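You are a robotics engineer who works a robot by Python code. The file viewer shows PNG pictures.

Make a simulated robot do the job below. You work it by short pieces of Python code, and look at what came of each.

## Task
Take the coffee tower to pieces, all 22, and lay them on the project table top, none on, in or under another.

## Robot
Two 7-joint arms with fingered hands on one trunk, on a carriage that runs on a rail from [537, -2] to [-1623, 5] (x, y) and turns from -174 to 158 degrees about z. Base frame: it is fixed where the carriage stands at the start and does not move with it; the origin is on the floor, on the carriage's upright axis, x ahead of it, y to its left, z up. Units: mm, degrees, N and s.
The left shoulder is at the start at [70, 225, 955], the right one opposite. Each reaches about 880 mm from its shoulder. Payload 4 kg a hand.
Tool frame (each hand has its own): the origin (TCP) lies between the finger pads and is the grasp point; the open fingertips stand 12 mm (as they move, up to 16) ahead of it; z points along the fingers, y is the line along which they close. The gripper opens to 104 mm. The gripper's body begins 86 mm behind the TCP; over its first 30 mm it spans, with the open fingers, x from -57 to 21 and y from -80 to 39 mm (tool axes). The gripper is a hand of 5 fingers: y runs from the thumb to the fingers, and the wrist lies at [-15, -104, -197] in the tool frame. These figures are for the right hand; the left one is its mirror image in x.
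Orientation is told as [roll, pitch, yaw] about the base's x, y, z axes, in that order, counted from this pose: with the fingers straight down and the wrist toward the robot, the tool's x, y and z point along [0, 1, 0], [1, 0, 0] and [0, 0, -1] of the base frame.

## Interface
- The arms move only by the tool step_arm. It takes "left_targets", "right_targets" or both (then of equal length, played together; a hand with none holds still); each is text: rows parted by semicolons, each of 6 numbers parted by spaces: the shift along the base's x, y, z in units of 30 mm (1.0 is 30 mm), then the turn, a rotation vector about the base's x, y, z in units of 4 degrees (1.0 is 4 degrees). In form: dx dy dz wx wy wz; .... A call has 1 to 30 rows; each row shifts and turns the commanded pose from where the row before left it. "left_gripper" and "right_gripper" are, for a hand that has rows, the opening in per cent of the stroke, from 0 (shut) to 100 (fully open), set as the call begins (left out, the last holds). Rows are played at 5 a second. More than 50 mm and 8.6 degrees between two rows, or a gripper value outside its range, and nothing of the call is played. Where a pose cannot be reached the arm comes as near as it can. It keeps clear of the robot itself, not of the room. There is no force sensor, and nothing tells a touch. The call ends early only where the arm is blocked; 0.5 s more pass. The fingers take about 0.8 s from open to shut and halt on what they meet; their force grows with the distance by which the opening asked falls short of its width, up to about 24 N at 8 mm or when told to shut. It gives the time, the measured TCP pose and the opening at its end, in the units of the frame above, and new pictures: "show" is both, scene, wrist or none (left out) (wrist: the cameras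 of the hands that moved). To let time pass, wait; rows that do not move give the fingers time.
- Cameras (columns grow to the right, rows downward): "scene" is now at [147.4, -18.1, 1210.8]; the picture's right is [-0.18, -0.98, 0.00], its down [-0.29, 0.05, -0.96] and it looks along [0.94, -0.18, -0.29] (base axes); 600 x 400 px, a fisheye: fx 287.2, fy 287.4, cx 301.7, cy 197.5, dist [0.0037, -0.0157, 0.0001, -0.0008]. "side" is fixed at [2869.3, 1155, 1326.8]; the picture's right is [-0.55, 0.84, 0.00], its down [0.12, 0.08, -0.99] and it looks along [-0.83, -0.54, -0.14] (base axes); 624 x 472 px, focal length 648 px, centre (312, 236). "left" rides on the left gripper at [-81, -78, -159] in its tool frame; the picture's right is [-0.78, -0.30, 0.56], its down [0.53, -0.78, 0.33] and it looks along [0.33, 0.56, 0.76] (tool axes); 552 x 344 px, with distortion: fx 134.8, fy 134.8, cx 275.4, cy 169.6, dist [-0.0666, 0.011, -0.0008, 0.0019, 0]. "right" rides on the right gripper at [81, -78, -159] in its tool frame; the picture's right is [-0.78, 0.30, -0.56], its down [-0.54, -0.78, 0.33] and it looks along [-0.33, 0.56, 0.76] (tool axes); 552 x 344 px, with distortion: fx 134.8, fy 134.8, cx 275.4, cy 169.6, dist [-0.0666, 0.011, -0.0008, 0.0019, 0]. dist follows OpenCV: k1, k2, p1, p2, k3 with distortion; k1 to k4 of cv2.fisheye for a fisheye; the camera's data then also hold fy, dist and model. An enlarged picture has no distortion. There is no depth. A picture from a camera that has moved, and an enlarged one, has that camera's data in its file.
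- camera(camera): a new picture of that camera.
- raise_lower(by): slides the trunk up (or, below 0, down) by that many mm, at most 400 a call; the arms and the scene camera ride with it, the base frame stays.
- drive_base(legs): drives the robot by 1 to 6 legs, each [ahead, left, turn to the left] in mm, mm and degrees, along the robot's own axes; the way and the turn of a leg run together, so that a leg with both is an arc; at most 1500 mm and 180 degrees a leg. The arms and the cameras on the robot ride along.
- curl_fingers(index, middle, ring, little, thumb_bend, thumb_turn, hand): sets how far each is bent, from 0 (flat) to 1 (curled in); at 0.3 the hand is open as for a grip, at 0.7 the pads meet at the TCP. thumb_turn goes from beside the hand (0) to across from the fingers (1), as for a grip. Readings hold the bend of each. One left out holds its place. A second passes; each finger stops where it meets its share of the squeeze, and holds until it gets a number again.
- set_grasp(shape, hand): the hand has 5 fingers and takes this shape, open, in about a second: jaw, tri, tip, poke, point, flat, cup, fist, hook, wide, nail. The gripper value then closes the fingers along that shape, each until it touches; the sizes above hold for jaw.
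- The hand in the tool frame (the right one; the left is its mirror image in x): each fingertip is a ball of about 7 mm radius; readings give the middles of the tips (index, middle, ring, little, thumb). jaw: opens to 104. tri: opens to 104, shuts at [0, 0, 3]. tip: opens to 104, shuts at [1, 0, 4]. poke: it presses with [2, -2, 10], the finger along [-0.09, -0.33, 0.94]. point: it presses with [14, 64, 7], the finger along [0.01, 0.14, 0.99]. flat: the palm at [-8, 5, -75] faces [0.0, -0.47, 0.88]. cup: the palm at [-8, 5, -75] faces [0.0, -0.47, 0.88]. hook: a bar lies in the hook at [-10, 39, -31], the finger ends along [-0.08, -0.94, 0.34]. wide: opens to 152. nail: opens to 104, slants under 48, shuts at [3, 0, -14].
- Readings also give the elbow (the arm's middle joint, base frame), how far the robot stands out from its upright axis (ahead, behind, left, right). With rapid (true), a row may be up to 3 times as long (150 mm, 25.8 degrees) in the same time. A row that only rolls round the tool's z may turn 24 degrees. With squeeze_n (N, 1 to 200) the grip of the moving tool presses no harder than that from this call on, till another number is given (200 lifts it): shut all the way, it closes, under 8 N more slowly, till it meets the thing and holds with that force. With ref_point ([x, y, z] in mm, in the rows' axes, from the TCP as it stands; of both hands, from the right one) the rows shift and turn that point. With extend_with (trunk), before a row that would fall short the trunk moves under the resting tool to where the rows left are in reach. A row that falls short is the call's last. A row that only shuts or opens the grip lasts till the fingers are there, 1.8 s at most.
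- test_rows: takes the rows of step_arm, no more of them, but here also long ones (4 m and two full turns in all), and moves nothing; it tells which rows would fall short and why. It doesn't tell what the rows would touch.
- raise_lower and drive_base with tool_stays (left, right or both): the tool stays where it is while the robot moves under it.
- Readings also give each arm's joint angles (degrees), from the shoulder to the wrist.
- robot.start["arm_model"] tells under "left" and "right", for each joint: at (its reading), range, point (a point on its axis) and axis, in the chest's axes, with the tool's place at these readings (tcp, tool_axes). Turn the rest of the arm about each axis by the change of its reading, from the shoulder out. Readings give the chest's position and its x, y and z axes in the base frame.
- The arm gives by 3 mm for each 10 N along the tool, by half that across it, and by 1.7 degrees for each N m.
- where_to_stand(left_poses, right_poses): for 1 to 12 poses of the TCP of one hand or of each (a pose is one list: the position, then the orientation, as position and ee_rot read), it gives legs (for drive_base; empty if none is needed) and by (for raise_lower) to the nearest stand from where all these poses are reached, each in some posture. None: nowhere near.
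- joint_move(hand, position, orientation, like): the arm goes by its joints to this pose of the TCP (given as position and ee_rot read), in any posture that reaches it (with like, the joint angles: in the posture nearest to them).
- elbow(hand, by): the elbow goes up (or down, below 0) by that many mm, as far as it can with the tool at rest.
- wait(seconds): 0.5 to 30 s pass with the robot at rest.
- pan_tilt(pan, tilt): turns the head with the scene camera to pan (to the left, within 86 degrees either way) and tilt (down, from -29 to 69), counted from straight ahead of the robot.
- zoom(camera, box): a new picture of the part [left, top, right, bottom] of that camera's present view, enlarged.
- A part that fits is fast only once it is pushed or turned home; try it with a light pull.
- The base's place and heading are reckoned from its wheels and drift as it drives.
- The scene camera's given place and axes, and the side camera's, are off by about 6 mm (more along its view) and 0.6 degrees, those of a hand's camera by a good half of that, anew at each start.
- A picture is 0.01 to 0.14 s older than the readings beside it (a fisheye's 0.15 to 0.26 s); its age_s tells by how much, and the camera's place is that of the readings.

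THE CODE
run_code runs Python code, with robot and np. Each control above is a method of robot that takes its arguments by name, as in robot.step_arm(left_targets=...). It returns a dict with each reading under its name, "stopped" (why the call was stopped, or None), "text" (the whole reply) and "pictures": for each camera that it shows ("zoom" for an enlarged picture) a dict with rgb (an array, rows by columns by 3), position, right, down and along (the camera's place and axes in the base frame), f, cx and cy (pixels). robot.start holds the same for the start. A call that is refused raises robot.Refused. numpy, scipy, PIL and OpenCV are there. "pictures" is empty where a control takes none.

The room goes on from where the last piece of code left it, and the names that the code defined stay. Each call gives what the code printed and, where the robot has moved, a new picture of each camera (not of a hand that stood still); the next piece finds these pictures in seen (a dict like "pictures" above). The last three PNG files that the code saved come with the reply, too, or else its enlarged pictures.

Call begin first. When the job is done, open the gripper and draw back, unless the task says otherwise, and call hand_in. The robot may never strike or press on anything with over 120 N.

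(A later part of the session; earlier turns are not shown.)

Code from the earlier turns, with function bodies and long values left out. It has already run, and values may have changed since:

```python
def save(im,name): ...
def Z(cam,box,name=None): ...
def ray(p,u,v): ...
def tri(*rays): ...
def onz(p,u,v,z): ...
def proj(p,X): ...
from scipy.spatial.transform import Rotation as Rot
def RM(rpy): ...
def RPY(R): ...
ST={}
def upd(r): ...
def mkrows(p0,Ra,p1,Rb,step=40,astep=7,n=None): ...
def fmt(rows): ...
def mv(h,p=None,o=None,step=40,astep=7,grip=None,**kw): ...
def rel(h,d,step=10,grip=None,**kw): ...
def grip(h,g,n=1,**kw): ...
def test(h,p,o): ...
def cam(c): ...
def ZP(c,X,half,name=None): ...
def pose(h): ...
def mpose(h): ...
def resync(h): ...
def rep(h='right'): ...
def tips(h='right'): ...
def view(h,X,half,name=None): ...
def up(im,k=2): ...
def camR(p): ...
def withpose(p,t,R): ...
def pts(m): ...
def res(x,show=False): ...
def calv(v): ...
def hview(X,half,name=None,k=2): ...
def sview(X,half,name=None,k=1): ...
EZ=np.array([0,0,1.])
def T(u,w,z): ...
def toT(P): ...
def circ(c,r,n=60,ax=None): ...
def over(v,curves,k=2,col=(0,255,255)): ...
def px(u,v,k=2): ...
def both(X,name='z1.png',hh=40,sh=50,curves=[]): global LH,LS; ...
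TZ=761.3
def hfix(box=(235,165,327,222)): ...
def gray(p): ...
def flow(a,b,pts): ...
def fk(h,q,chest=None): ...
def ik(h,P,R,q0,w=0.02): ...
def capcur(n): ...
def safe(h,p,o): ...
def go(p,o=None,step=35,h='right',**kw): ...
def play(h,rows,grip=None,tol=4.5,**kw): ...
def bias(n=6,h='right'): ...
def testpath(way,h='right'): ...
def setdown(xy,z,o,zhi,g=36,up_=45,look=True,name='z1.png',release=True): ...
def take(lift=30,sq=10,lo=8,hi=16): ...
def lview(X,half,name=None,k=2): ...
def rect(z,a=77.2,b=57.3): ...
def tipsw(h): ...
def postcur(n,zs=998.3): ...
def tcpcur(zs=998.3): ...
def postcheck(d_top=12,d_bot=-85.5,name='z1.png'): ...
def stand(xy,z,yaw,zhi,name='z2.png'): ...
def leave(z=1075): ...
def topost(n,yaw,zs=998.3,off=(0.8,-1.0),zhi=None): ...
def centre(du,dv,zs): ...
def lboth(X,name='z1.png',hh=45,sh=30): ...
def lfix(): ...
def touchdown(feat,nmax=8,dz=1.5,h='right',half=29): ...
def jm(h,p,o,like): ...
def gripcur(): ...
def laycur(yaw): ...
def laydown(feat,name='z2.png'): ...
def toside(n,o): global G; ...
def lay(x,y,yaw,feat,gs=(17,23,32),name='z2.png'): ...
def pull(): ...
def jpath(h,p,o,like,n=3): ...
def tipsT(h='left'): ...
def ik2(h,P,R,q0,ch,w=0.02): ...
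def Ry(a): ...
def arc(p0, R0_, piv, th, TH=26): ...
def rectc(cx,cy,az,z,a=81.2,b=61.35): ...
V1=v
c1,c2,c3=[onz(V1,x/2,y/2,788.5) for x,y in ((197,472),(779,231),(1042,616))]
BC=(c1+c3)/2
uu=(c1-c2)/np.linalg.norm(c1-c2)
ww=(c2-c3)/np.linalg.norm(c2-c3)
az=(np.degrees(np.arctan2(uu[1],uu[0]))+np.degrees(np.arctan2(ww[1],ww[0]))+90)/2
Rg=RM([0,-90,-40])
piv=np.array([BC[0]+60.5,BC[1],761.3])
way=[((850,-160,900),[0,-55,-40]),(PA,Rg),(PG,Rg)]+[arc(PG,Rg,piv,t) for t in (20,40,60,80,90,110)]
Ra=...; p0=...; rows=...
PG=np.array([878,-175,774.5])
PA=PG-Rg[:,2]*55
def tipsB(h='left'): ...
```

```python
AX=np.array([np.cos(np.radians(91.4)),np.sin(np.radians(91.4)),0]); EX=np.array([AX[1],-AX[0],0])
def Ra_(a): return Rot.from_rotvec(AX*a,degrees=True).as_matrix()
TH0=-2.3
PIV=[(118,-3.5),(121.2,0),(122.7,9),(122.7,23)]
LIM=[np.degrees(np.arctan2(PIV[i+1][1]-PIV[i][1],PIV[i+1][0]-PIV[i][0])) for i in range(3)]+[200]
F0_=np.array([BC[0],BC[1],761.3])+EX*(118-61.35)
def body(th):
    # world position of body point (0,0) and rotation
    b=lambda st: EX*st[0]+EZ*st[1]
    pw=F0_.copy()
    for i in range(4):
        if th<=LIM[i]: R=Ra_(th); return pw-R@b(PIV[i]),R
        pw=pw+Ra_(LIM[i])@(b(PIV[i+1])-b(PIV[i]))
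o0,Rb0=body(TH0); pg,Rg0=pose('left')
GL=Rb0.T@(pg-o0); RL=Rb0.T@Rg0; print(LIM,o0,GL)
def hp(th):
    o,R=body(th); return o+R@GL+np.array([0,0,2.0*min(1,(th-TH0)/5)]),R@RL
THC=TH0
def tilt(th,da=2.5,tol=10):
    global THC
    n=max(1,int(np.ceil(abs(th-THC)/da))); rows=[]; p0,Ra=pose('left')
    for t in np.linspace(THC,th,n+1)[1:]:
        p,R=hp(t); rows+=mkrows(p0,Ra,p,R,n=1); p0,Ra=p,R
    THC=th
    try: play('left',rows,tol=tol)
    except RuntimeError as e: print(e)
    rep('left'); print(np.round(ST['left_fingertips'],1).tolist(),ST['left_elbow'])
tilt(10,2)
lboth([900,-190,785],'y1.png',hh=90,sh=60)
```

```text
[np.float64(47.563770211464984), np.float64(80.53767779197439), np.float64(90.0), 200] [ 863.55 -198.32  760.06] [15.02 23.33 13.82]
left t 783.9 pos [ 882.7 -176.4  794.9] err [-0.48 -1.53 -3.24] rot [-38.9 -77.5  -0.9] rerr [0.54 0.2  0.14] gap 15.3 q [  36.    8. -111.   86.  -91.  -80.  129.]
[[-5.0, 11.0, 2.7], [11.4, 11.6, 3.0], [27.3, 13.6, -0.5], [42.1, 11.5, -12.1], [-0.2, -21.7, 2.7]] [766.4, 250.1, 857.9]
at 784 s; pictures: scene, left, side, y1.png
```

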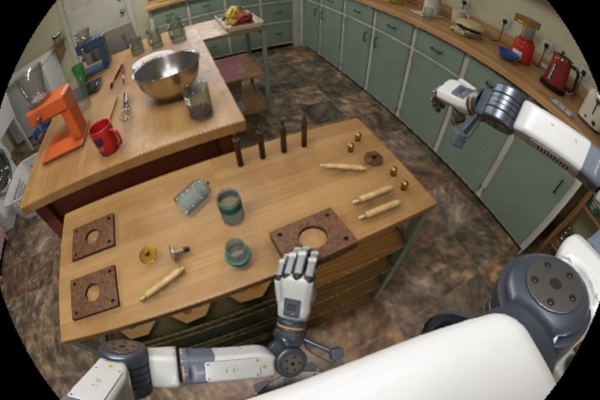

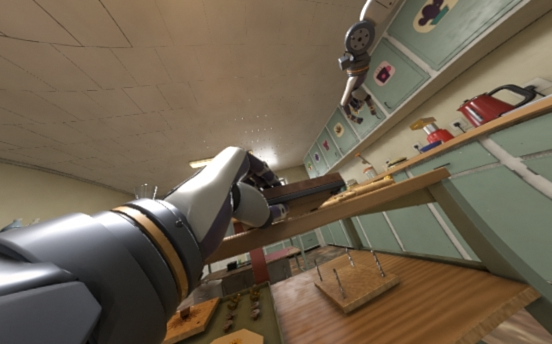

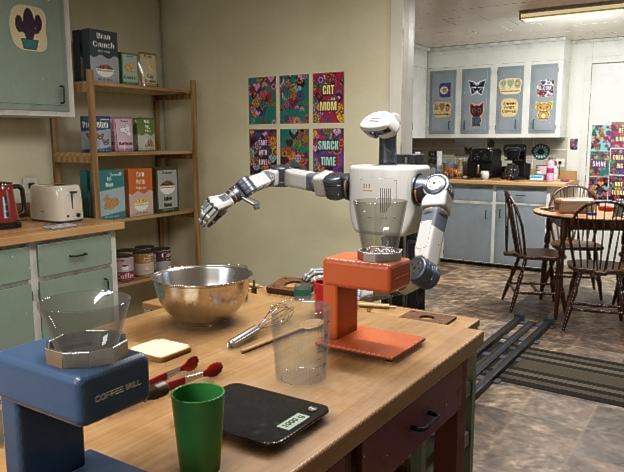

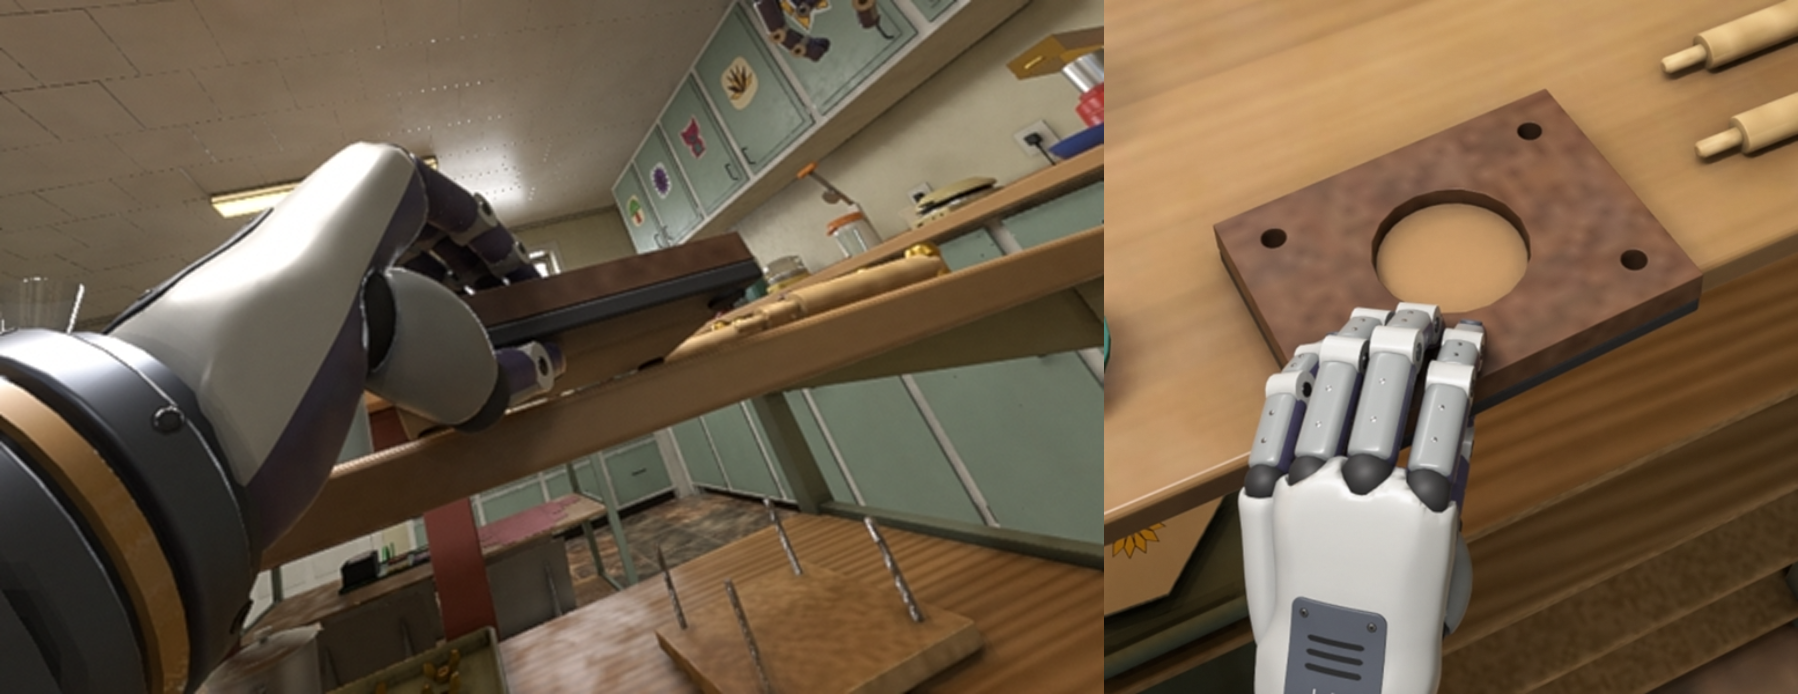

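```python
tilt(45,2.5)
A1=up(hview([980,-195,810],130)['rgb'],2) 
ft=np.array(ST['left_fingertips'])
if abs(ft[4,1]+20.5)<4 and abs(ft[1,1]-12.5)<4:
    tilt(78,2.5)
A2=up(hview([980,-195,810],130)['rgb'],2)
save(A1,'y1.png'); save(A2,'y2.png')
lboth([980,-190,820],'y3.png',hh=110,sh=70)
```

```text
left t 787.2 pos [ 920.5 -175.8  848.6] err [-0.35 -1.85  0.63] rot [-40.6 -42.6   0.9] rerr [0.59 0.11 0.04] gap 15.3 q [ 40.  13. -96. 111. -48. -69. 115.]
[[-5.0, 11.0, 2.7], [11.4, 11.6, 3.0], [27.4, 13.2, -0.1], [42.1, 11.5, -12.1], [-0.2, -21.7, 2.7]] [789.4, 279.8, 883.1]
Traceback (most recent call last):
  File "code13", line 9, in hview
    v=calv(view('right',X,half))
           ~~~~^^^^^^^^^^^^^^^^
  File "code9", line 4, in view
    p=ZP(h,X,half,name); p['cmd']=pose(h); p['meas']=mpose(h); p['hand']=h; return p
  File "code7", line 9, in ZP
    return Z(c,box,name)
  File "code2", line 3, in Z
    p=robot.zoom(camera=cam, box=[int(round(b)) for b in box])['pictures']['zoom']
      ~~~~~~~~~~^^^^^^^^^^^^^^^^^^^^^^^^^^^^^^^^^^^^^^^^^^^^^^
Refused: -2669654 is not a number from 0 to 552
at 787 s; pictures: scene, left, side
```

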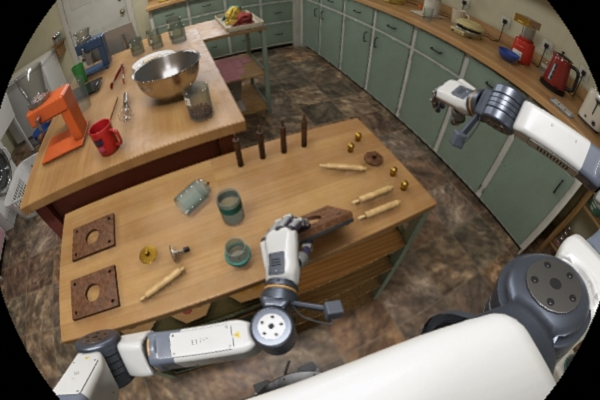

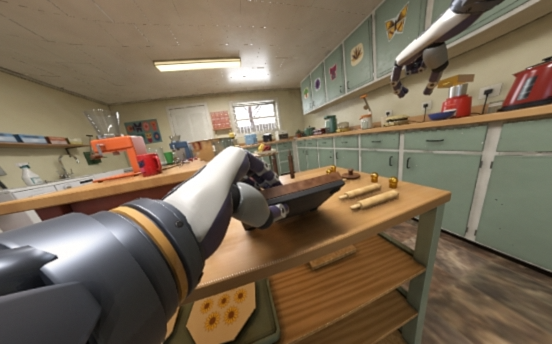

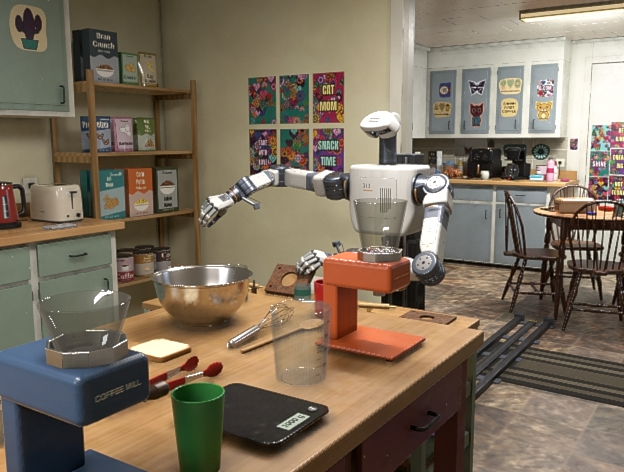

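```python
tilt(80,2.5)
Z('side',[245,235,345,310],'y2.png')
lboth([980,-190,820],'y3.png',hh=110,sh=70)
```

```text
left t 790.4 pos [ 981.9 -172.8  871.3] err [ 0.89 -0.32  1.59] rot [-41.1  -8.    0.8] rerr [ 0.3  -0.29 -0.56] gap 14.4 q [ 50.  13. -78. 111.   6. -68. 106.]
[[-7.2, 13.3, 4.7], [11.4, 12.4, 4.5], [28.2, 13.6, 0.5], [42.1, 11.5, -12.1], [-0.7, -19.8, 2.7]] [834.8, 281.9, 925.6]
at 790 s; pictures: scene, left, side, y2.png, y3.png
```

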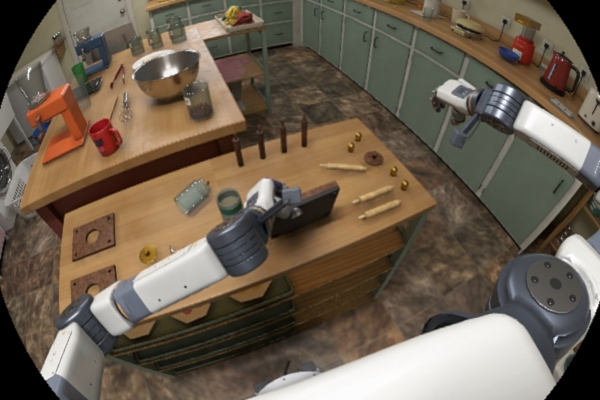

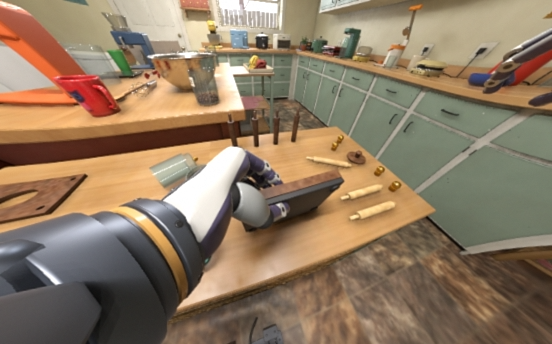

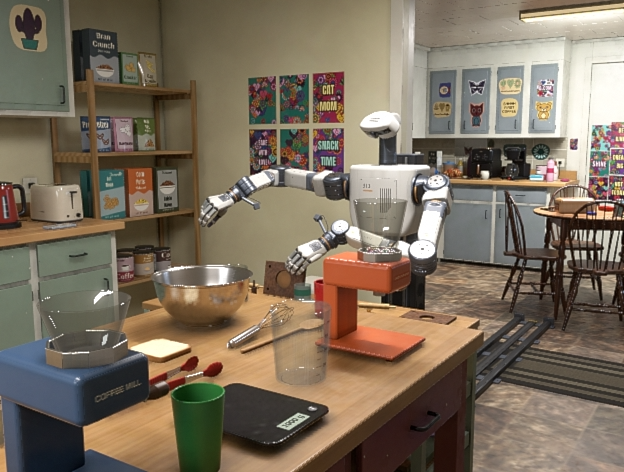

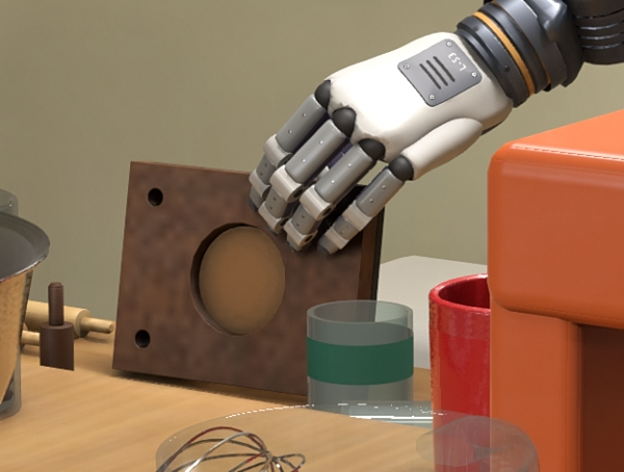

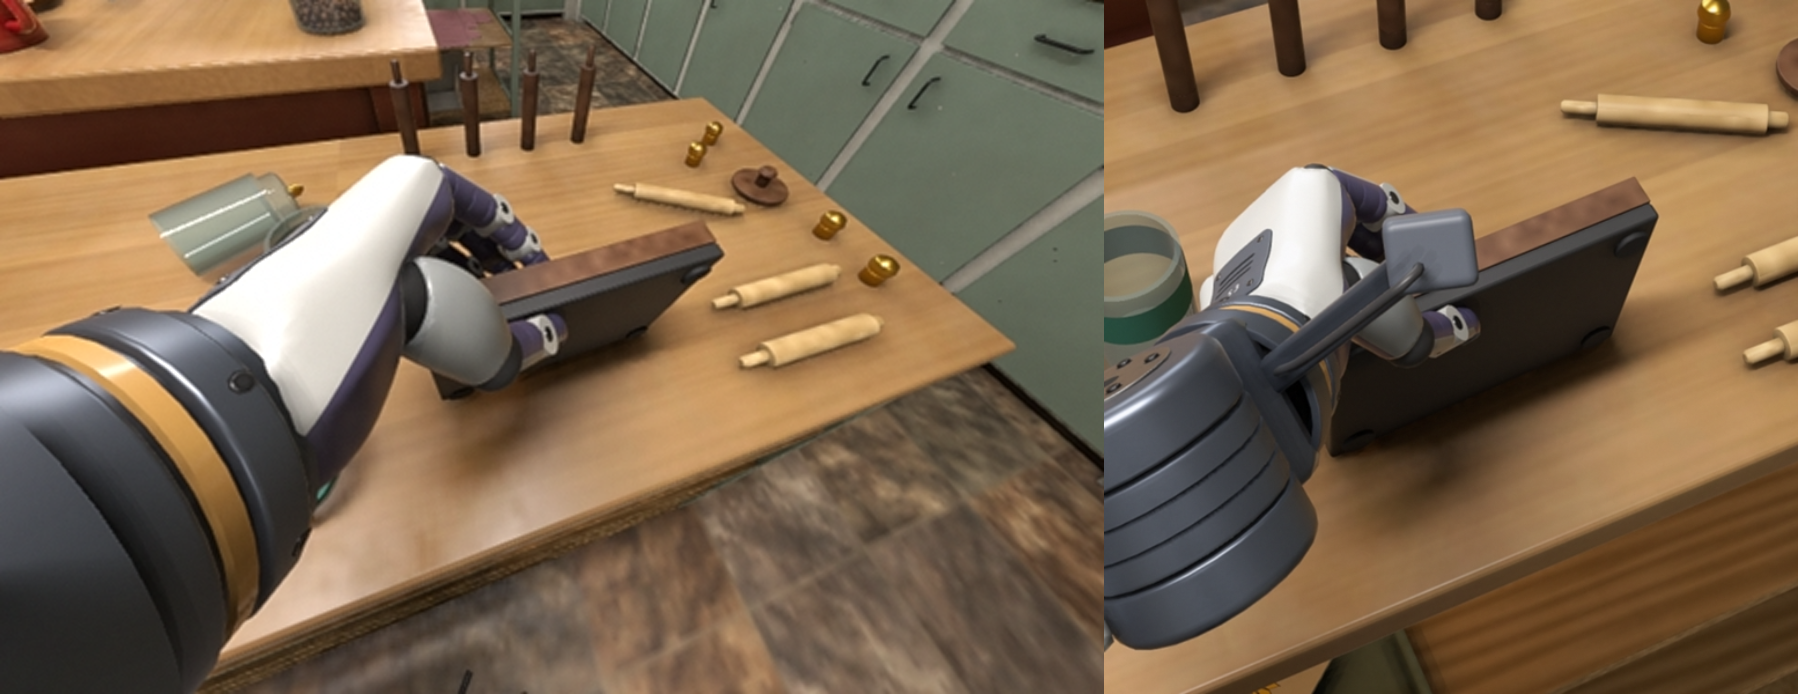

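```python
_hp=hp
def hp(th):
    p,R=_hp(th); return p+np.array([0,0,1.5*np.clip((th-60)/25,0,1)]),R
ims=[]
for th in (93,98,103):
    tilt(th,1.5 if th>93 else 2.5)
    upd(robot.wait(seconds=0.6))
    ims.append(Z('side',[245,235,345,310])['rgb'])
save(np.hstack(ims),'y2.png')
lboth([1030,-190,800],'y3.png',hh=110,sh=70)
```

```text
left t 792.1 pos [1008.1 -172.5  870.5] err [ 2.8  -0.61 -1.75] rot [-41.6   5.3   1.1] rerr [-0.2  -0.   -0.28] gap 15.0 q [ 55.  12. -73. 104.  26. -66. 102.]
[[-4.6, 13.8, 4.2], [11.4, 12.4, 4.5], [28.6, 12.2, -0.1], [42.5, 10.7, -11.9], [-0.7, -18.8, 1.2]] [851.8, 272.1, 946.9]
left t 793.9 pos [1014.3 -173.   869.6] err [-0.37 -1.34 -2.55] rot [-41.1  10.3   1.2] rerr [ 0.3   0.01 -0.25] gap 14.6 q [ 56.  11. -71. 100.  33. -67. 100.]
[[-4.3, 13.0, 4.2], [11.4, 12.4, 4.5], [28.1, 13.0, 0.7], [43.9, 11.1, -12.6], [0.3, -20.1, 1.6]] [858.3, 270.5, 952.2]
left t 795.6 pos [1023.2 -172.5  868.4] err [-0.8  -1.07 -2.83] rot [-41.3  14.9   1.1] rerr [ 0.11 -0.4  -0.33] gap 14.6 q [ 57.  11. -70.  96.  40. -66.  98.]
[[-4.3, 13.0, 4.2], [11.4, 12.4, 4.5], [28.1, 13.0, 0.7], [43.4, 11.3, -12.2], [0.3, -20.1, 1.6]] [862.2, 266.1, 960.0]
at 796 s; pictures: scene, left, side, y2.png, y3.png
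```

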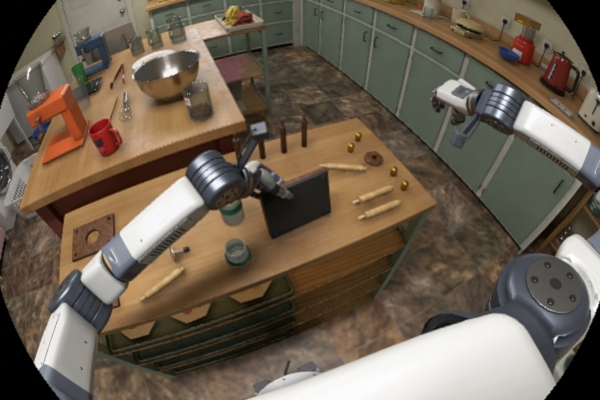

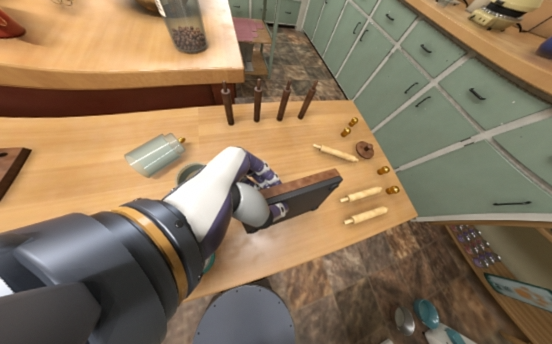

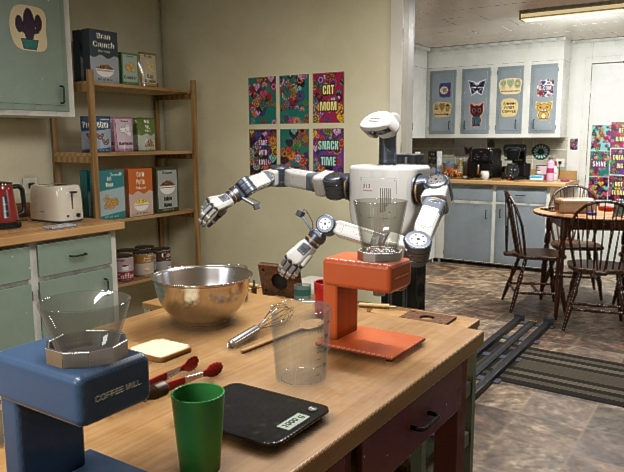

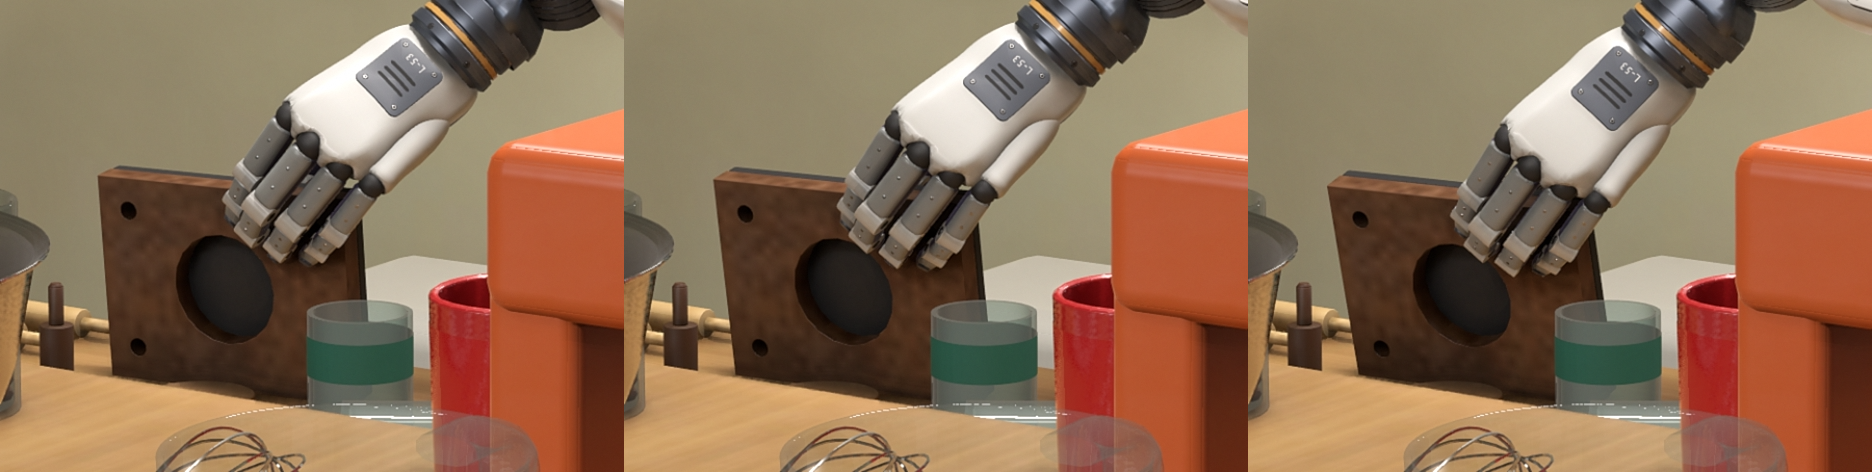

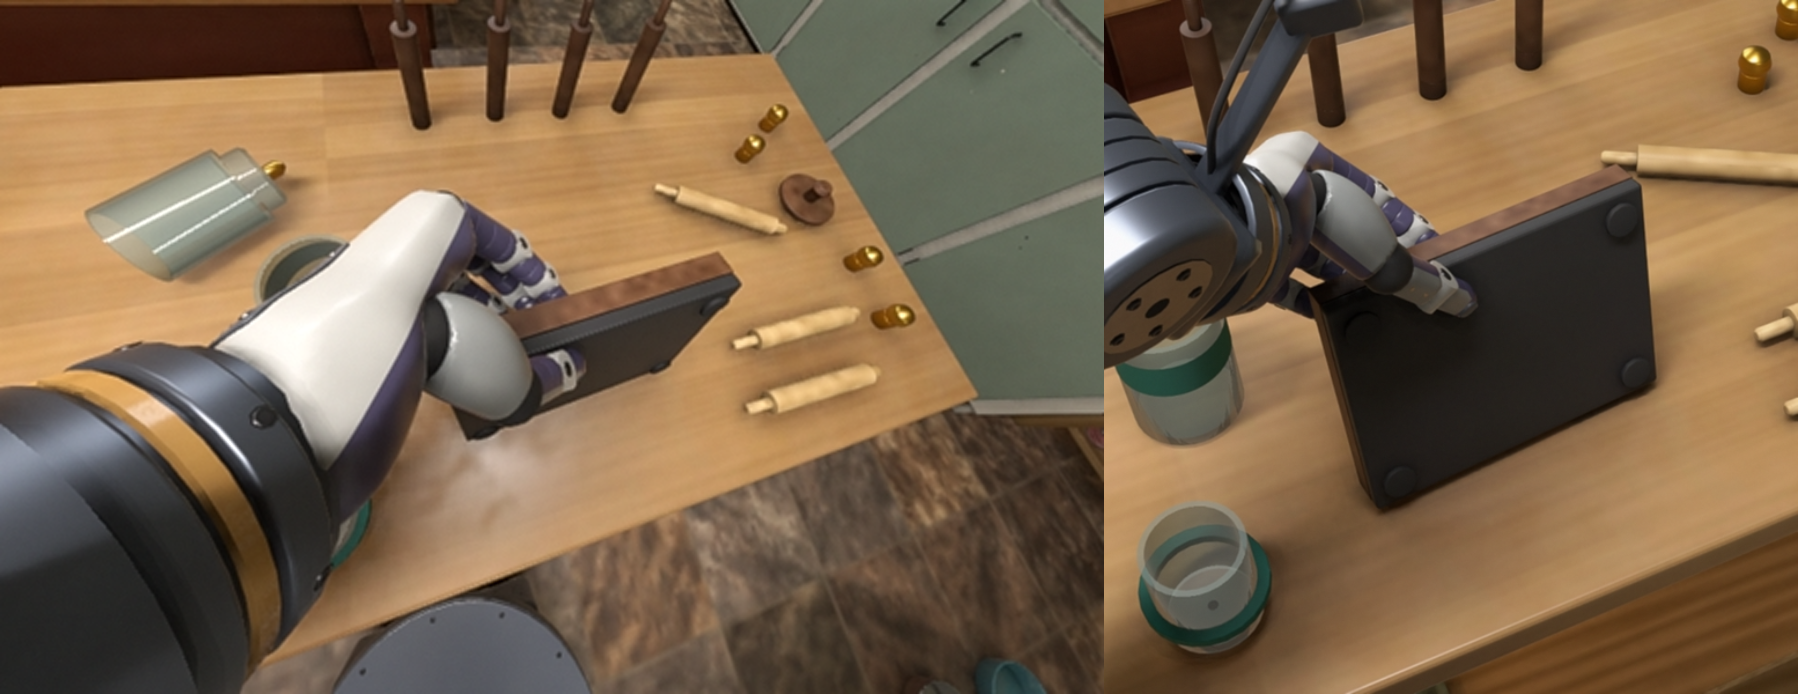

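```python
tilt(80,2.5)
tilt(45,2.5)
tilt(8,2.5)
v=sview([990,-200,775],70,'y1.png',2); V1=v
lview([900,-190,780],90,'y2.png')
```

```text
left t 798.6 pos [ 982.4 -174.4  872.1] err [ 1.39 -1.92  1.19] rot [-41.2  -7.8   1. ] rerr [ 0.2  -0.1  -0.37] gap 14.5 q [ 51.  13. -78. 111.   7. -68. 106.]
[[-5.6, 14.1, 3.7], [9.4, 13.3, 4.3], [28.2, 12.0, -0.3], [43.4, 11.3, -12.2], [0.3, -20.1, 1.6]] [838.2, 276.8, 929.3]
left t 801.7 pos [ 915.3 -176.6  850.1] err [-5.55 -2.65  2.13] rot [-40.9 -43.2   0.8] rerr [ 0.38 -0.49 -0.26] gap 15.0 q [ 40.  13. -96. 112. -49. -70. 115.]
[[-7.5, 13.0, 3.7], [9.4, 13.3, 4.3], [28.2, 12.0, -0.3], [43.4, 11.3, -12.2], [-0.7, -21.2, 1.9]] [789.9, 279.2, 875.5]
left t 805.2 pos [ 879.2 -175.3  794.9] err [-2.82 -0.4   0.19] rot [-37.2 -79.8  -2.9] rerr [ 0.75 -0.11 -0.17] gap 14.9 q [  36.    8. -112.   85.  -93.  -81.  129.]
[[-7.6, 11.3, 3.2], [10.2, 11.8, 2.2], [28.2, 12.0, -0.3], [42.4, 11.3, -12.0], [-0.2, -21.4, 3.0]] [768.0, 249.1, 853.5]
at 805 s; pictures: scene, left, side, y1.png, y2.png
```

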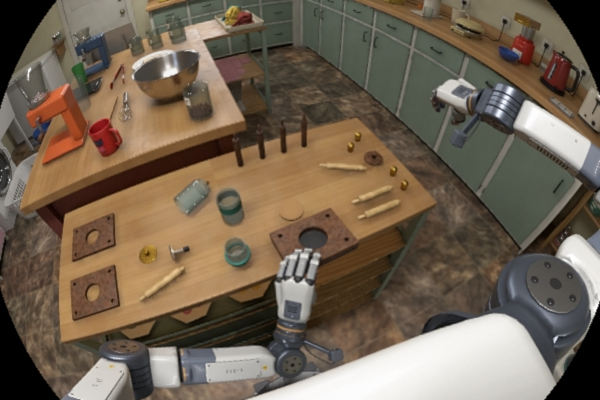

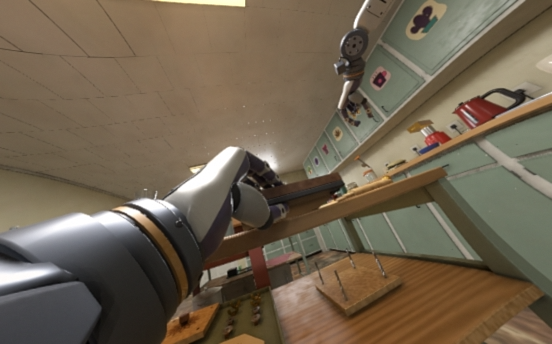

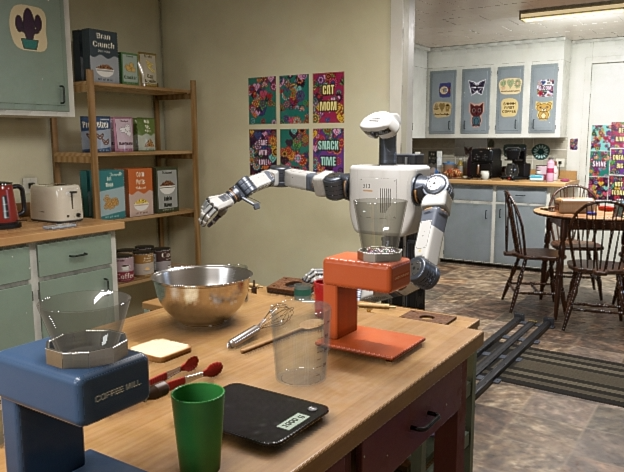

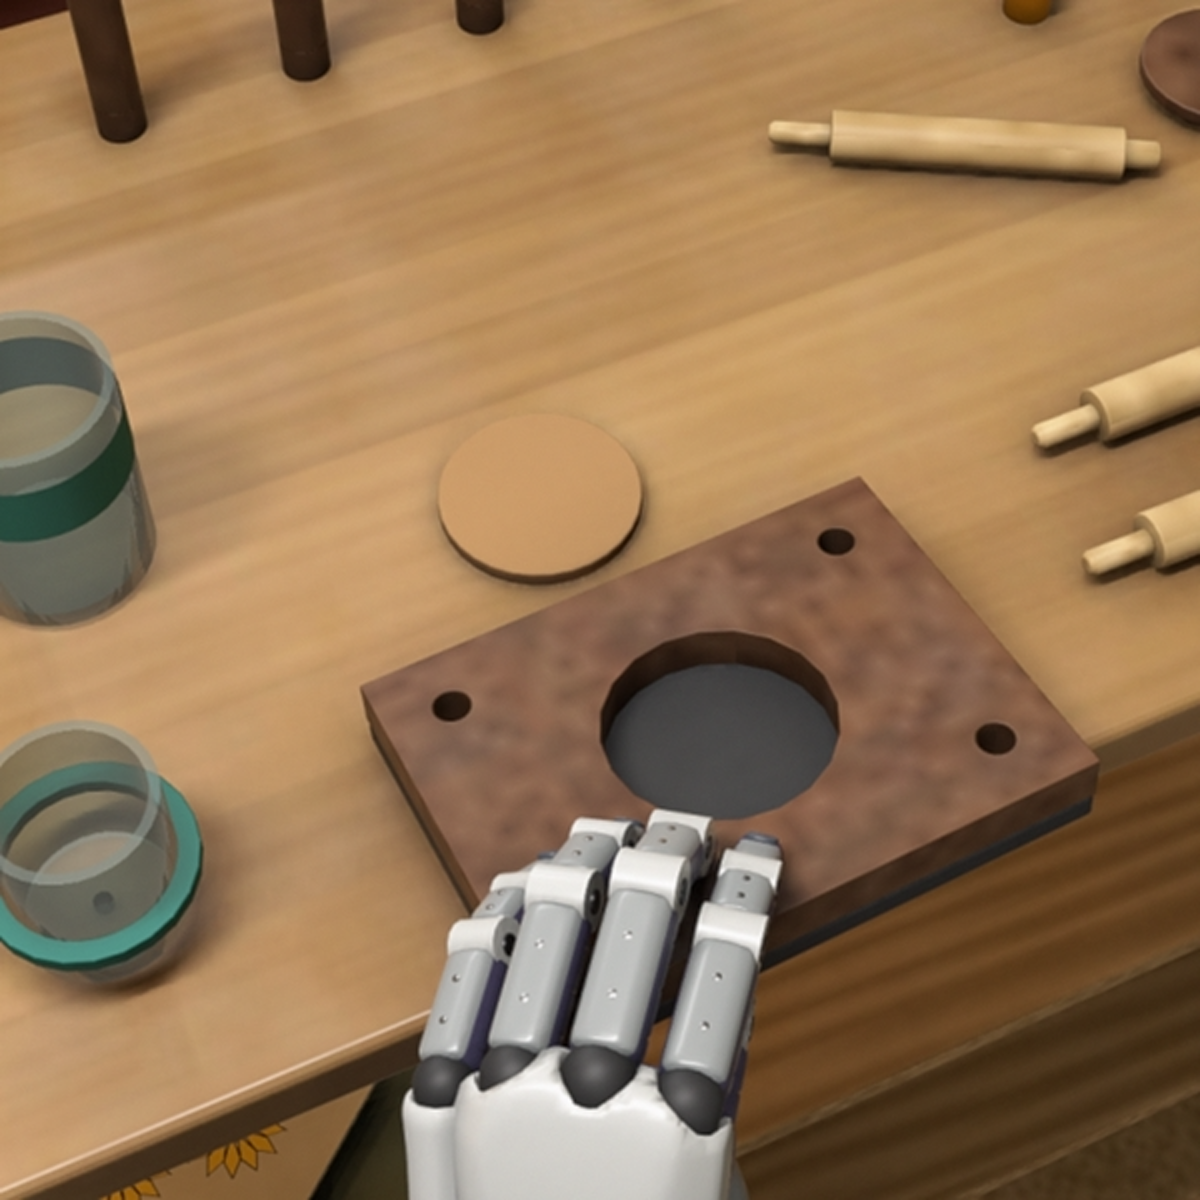

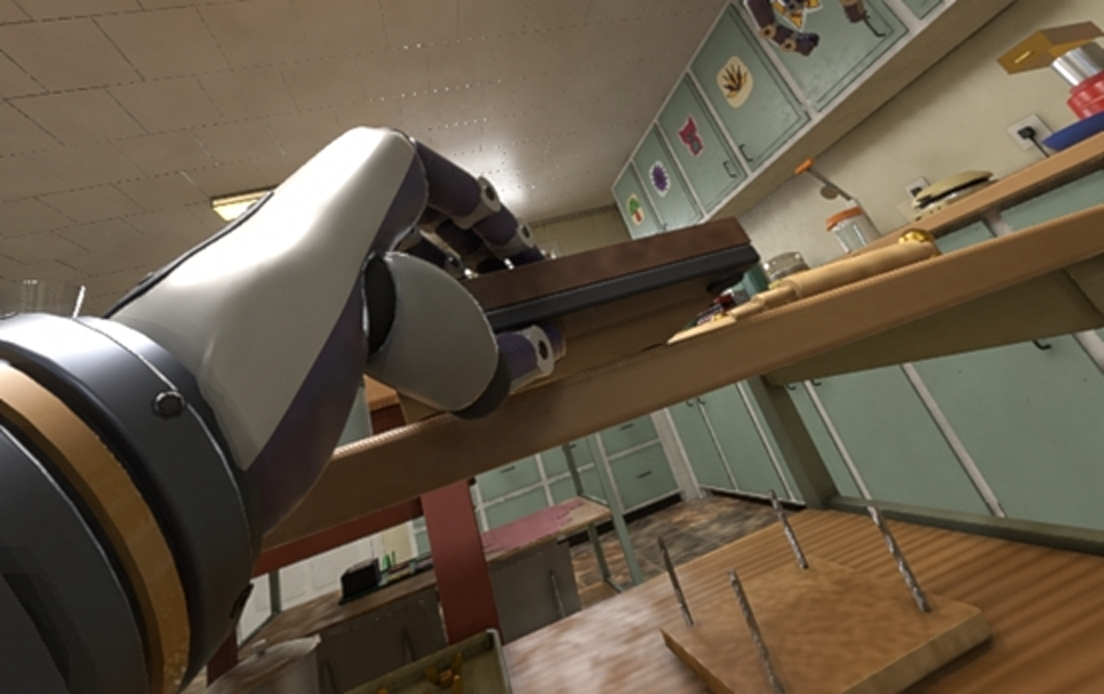

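```python
print(onz(V1,360/2,689/2,787.5),onz(V1,861/2,477/2,787.5),onz(V1,1098/2,765/2,804))
CK=onz(V1,540/2,494/2,TZ+5); print('cork',CK,np.linalg.norm(onz(V1,438/2,497/2,TZ+5)-onz(V1,642/2,492/2,TZ+5)))
tilt(TH0,1.5); print(tipsB())
v=sview([940,-200,775],60,'y1.png',2); V1=v
lview([880,-180,775],70,'y2.png')
```

```text
[ 985.55 -112.59  787.5 ] [ 993.   -276.02  787.5 ] [ 870.88 -280.04  804.  ]
cork [1042.57 -191.45  766.3 ] 63.40338460649686
left t 807.0 pos [ 876.3 -176.   776.7] err [-1.7 -1.   2.2] rot [  69.4  -89.3 -109.3] rerr [ 0.66 -0.23  0.1 ] gap 15.1 q [  35.    4. -114.   72. -102.  -87.  133.]
[[-7.1, 11.8, 4.4], [10.2, 11.8, 2.2], [28.0, 13.1, 0.5], [42.9, 12.6, -11.4], [-0.4, -21.5, 2.4]] [762.1, 228.0, 852.4]
[[ 875.1 -184.4  788.4]
 [ 884.5 -169.7  788.6]
 [ 894.6 -155.   790.1]
 [ 895.  -135.9  789.8]
 [ 878.  -177.6  755.2]]
at 807 s; pictures: scene, left, side, y1.png, y2.png
```

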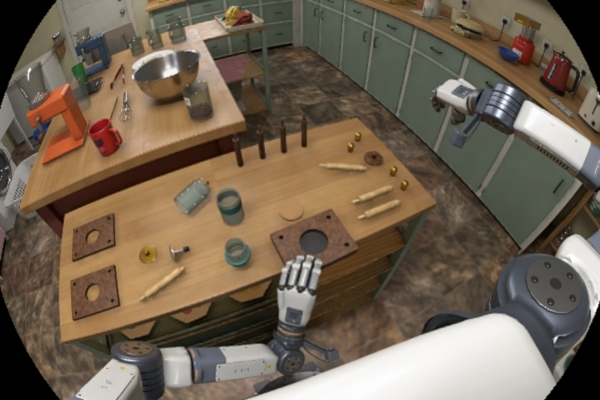

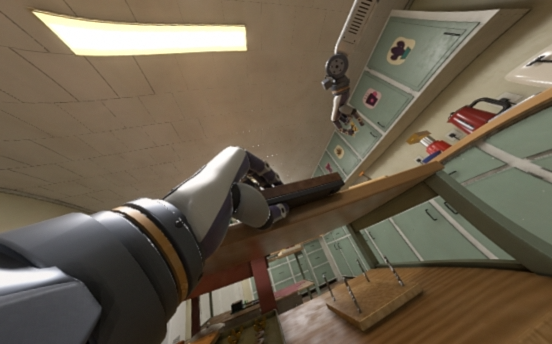

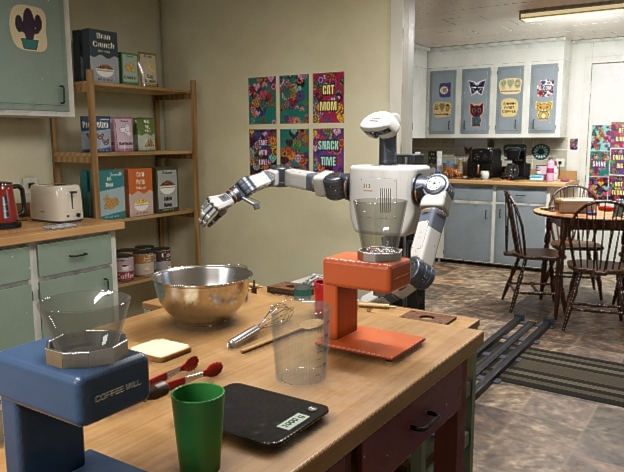

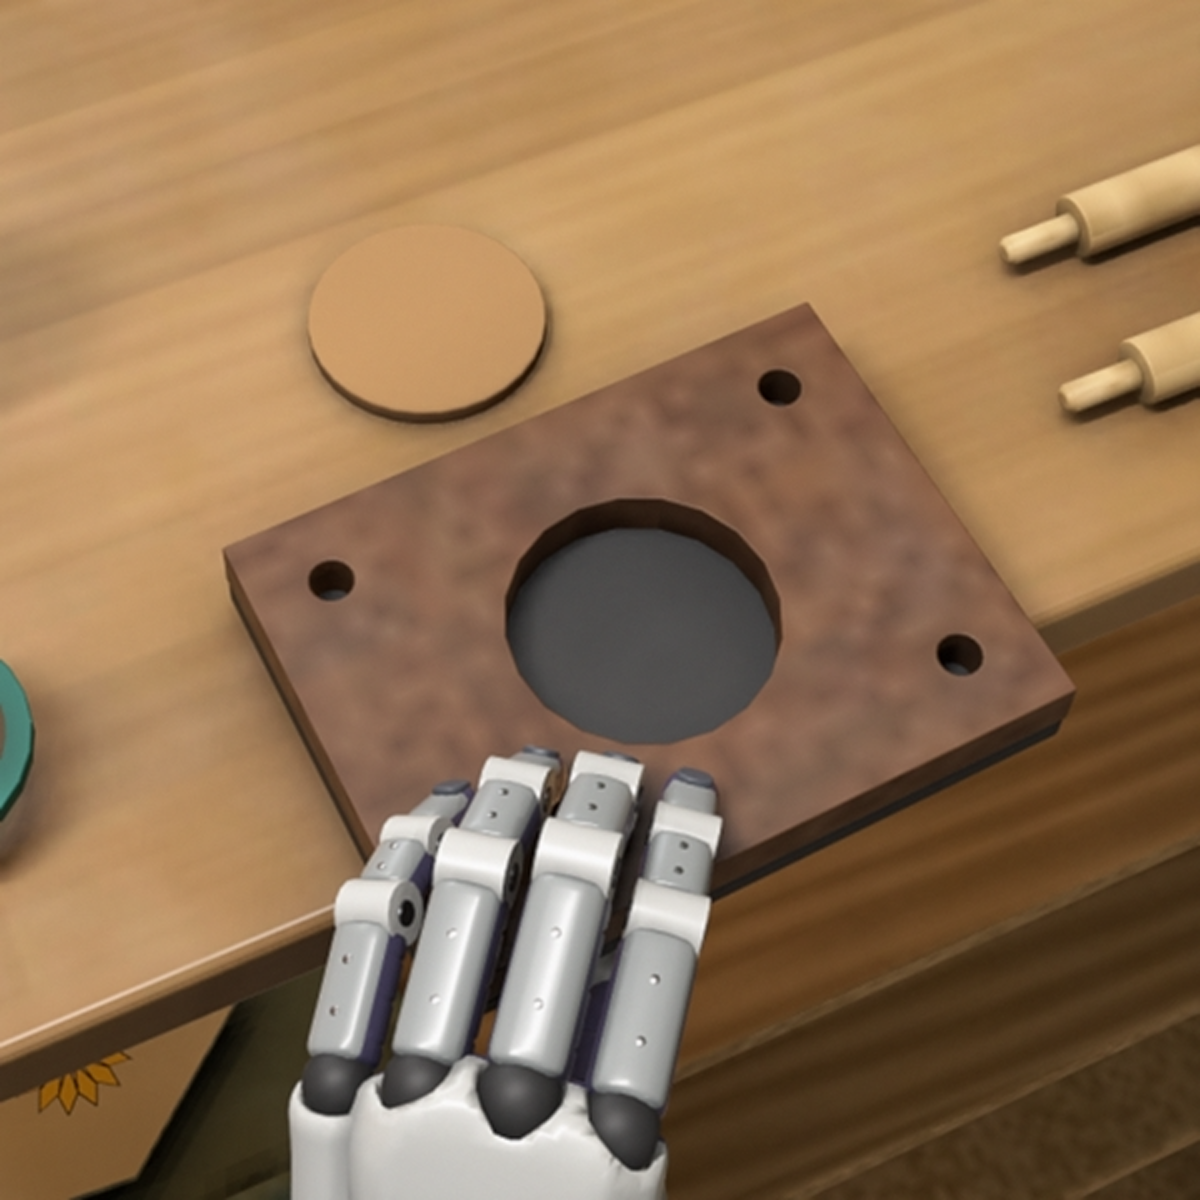

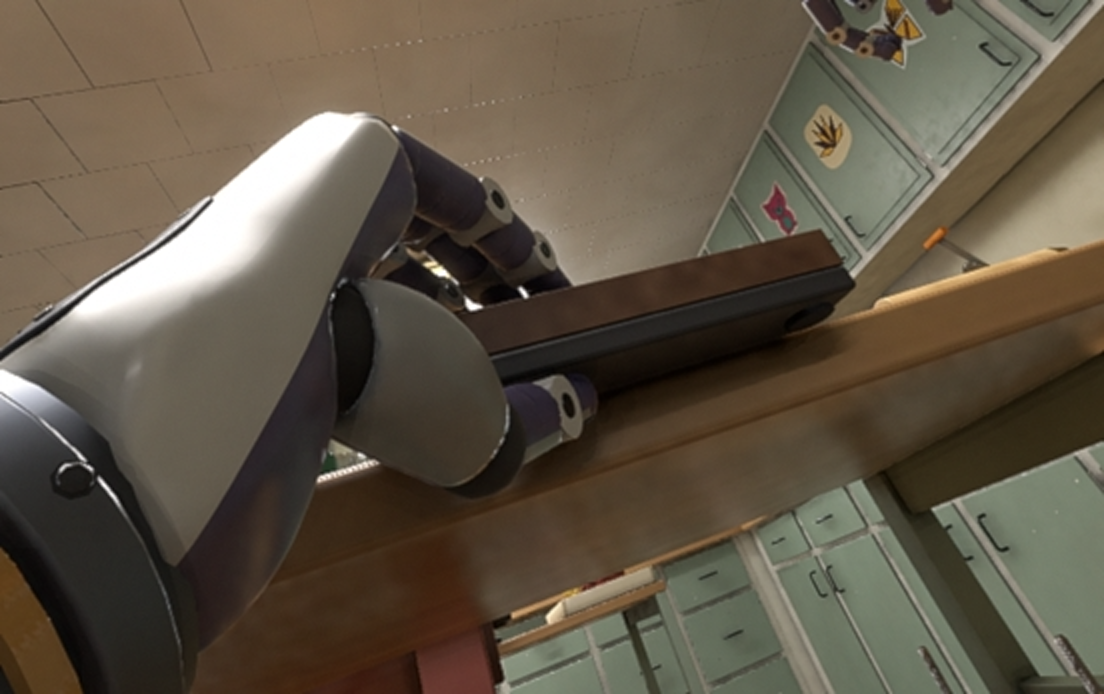

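```python
a,b,c=onz(V1,223/2,551/2,787.8),onz(V1,807/2,302/2,787.8),onz(V1,1076/2,690/2,783); print(a,b,c,np.linalg.norm(a-b),np.linalg.norm(b-c))
rel('left',np.array([-1.5,0,0.]),step=2,tol=8)
grip('left',30,2); grip('left',40,2); rep('left'); print(tipsB())
v=sview([940,-200,775],60,'y1.png',2); V1=v
lview([880,-180,775],70,'y2.png')
```

```text
[ 983.23 -113.28  787.8 ] [ 991.04 -276.64  787.8 ] [ 867.45 -281.29  783.  ] 163.5439127269709 123.76827367124014
left t 809.5 pos [ 876.3 -176.5  773.5] err [-0.2 -1.5 -1. ] rot [ 49.  -89.7 -88.8] rerr [0.3  0.01 0.2 ] gap 42.1 q [  34.    4. -114.   72. -102.  -87.  133.]
[[ 876.  -184.   801.8]
 [ 886.9 -171.1  801.4]
 [ 893.9 -154.9  802.1]
 [ 893.9 -136.8  803.9]
 [ 879.5 -178.   744.5]]
at 810 s; pictures: scene, left, side, y1.png, y2.png
```

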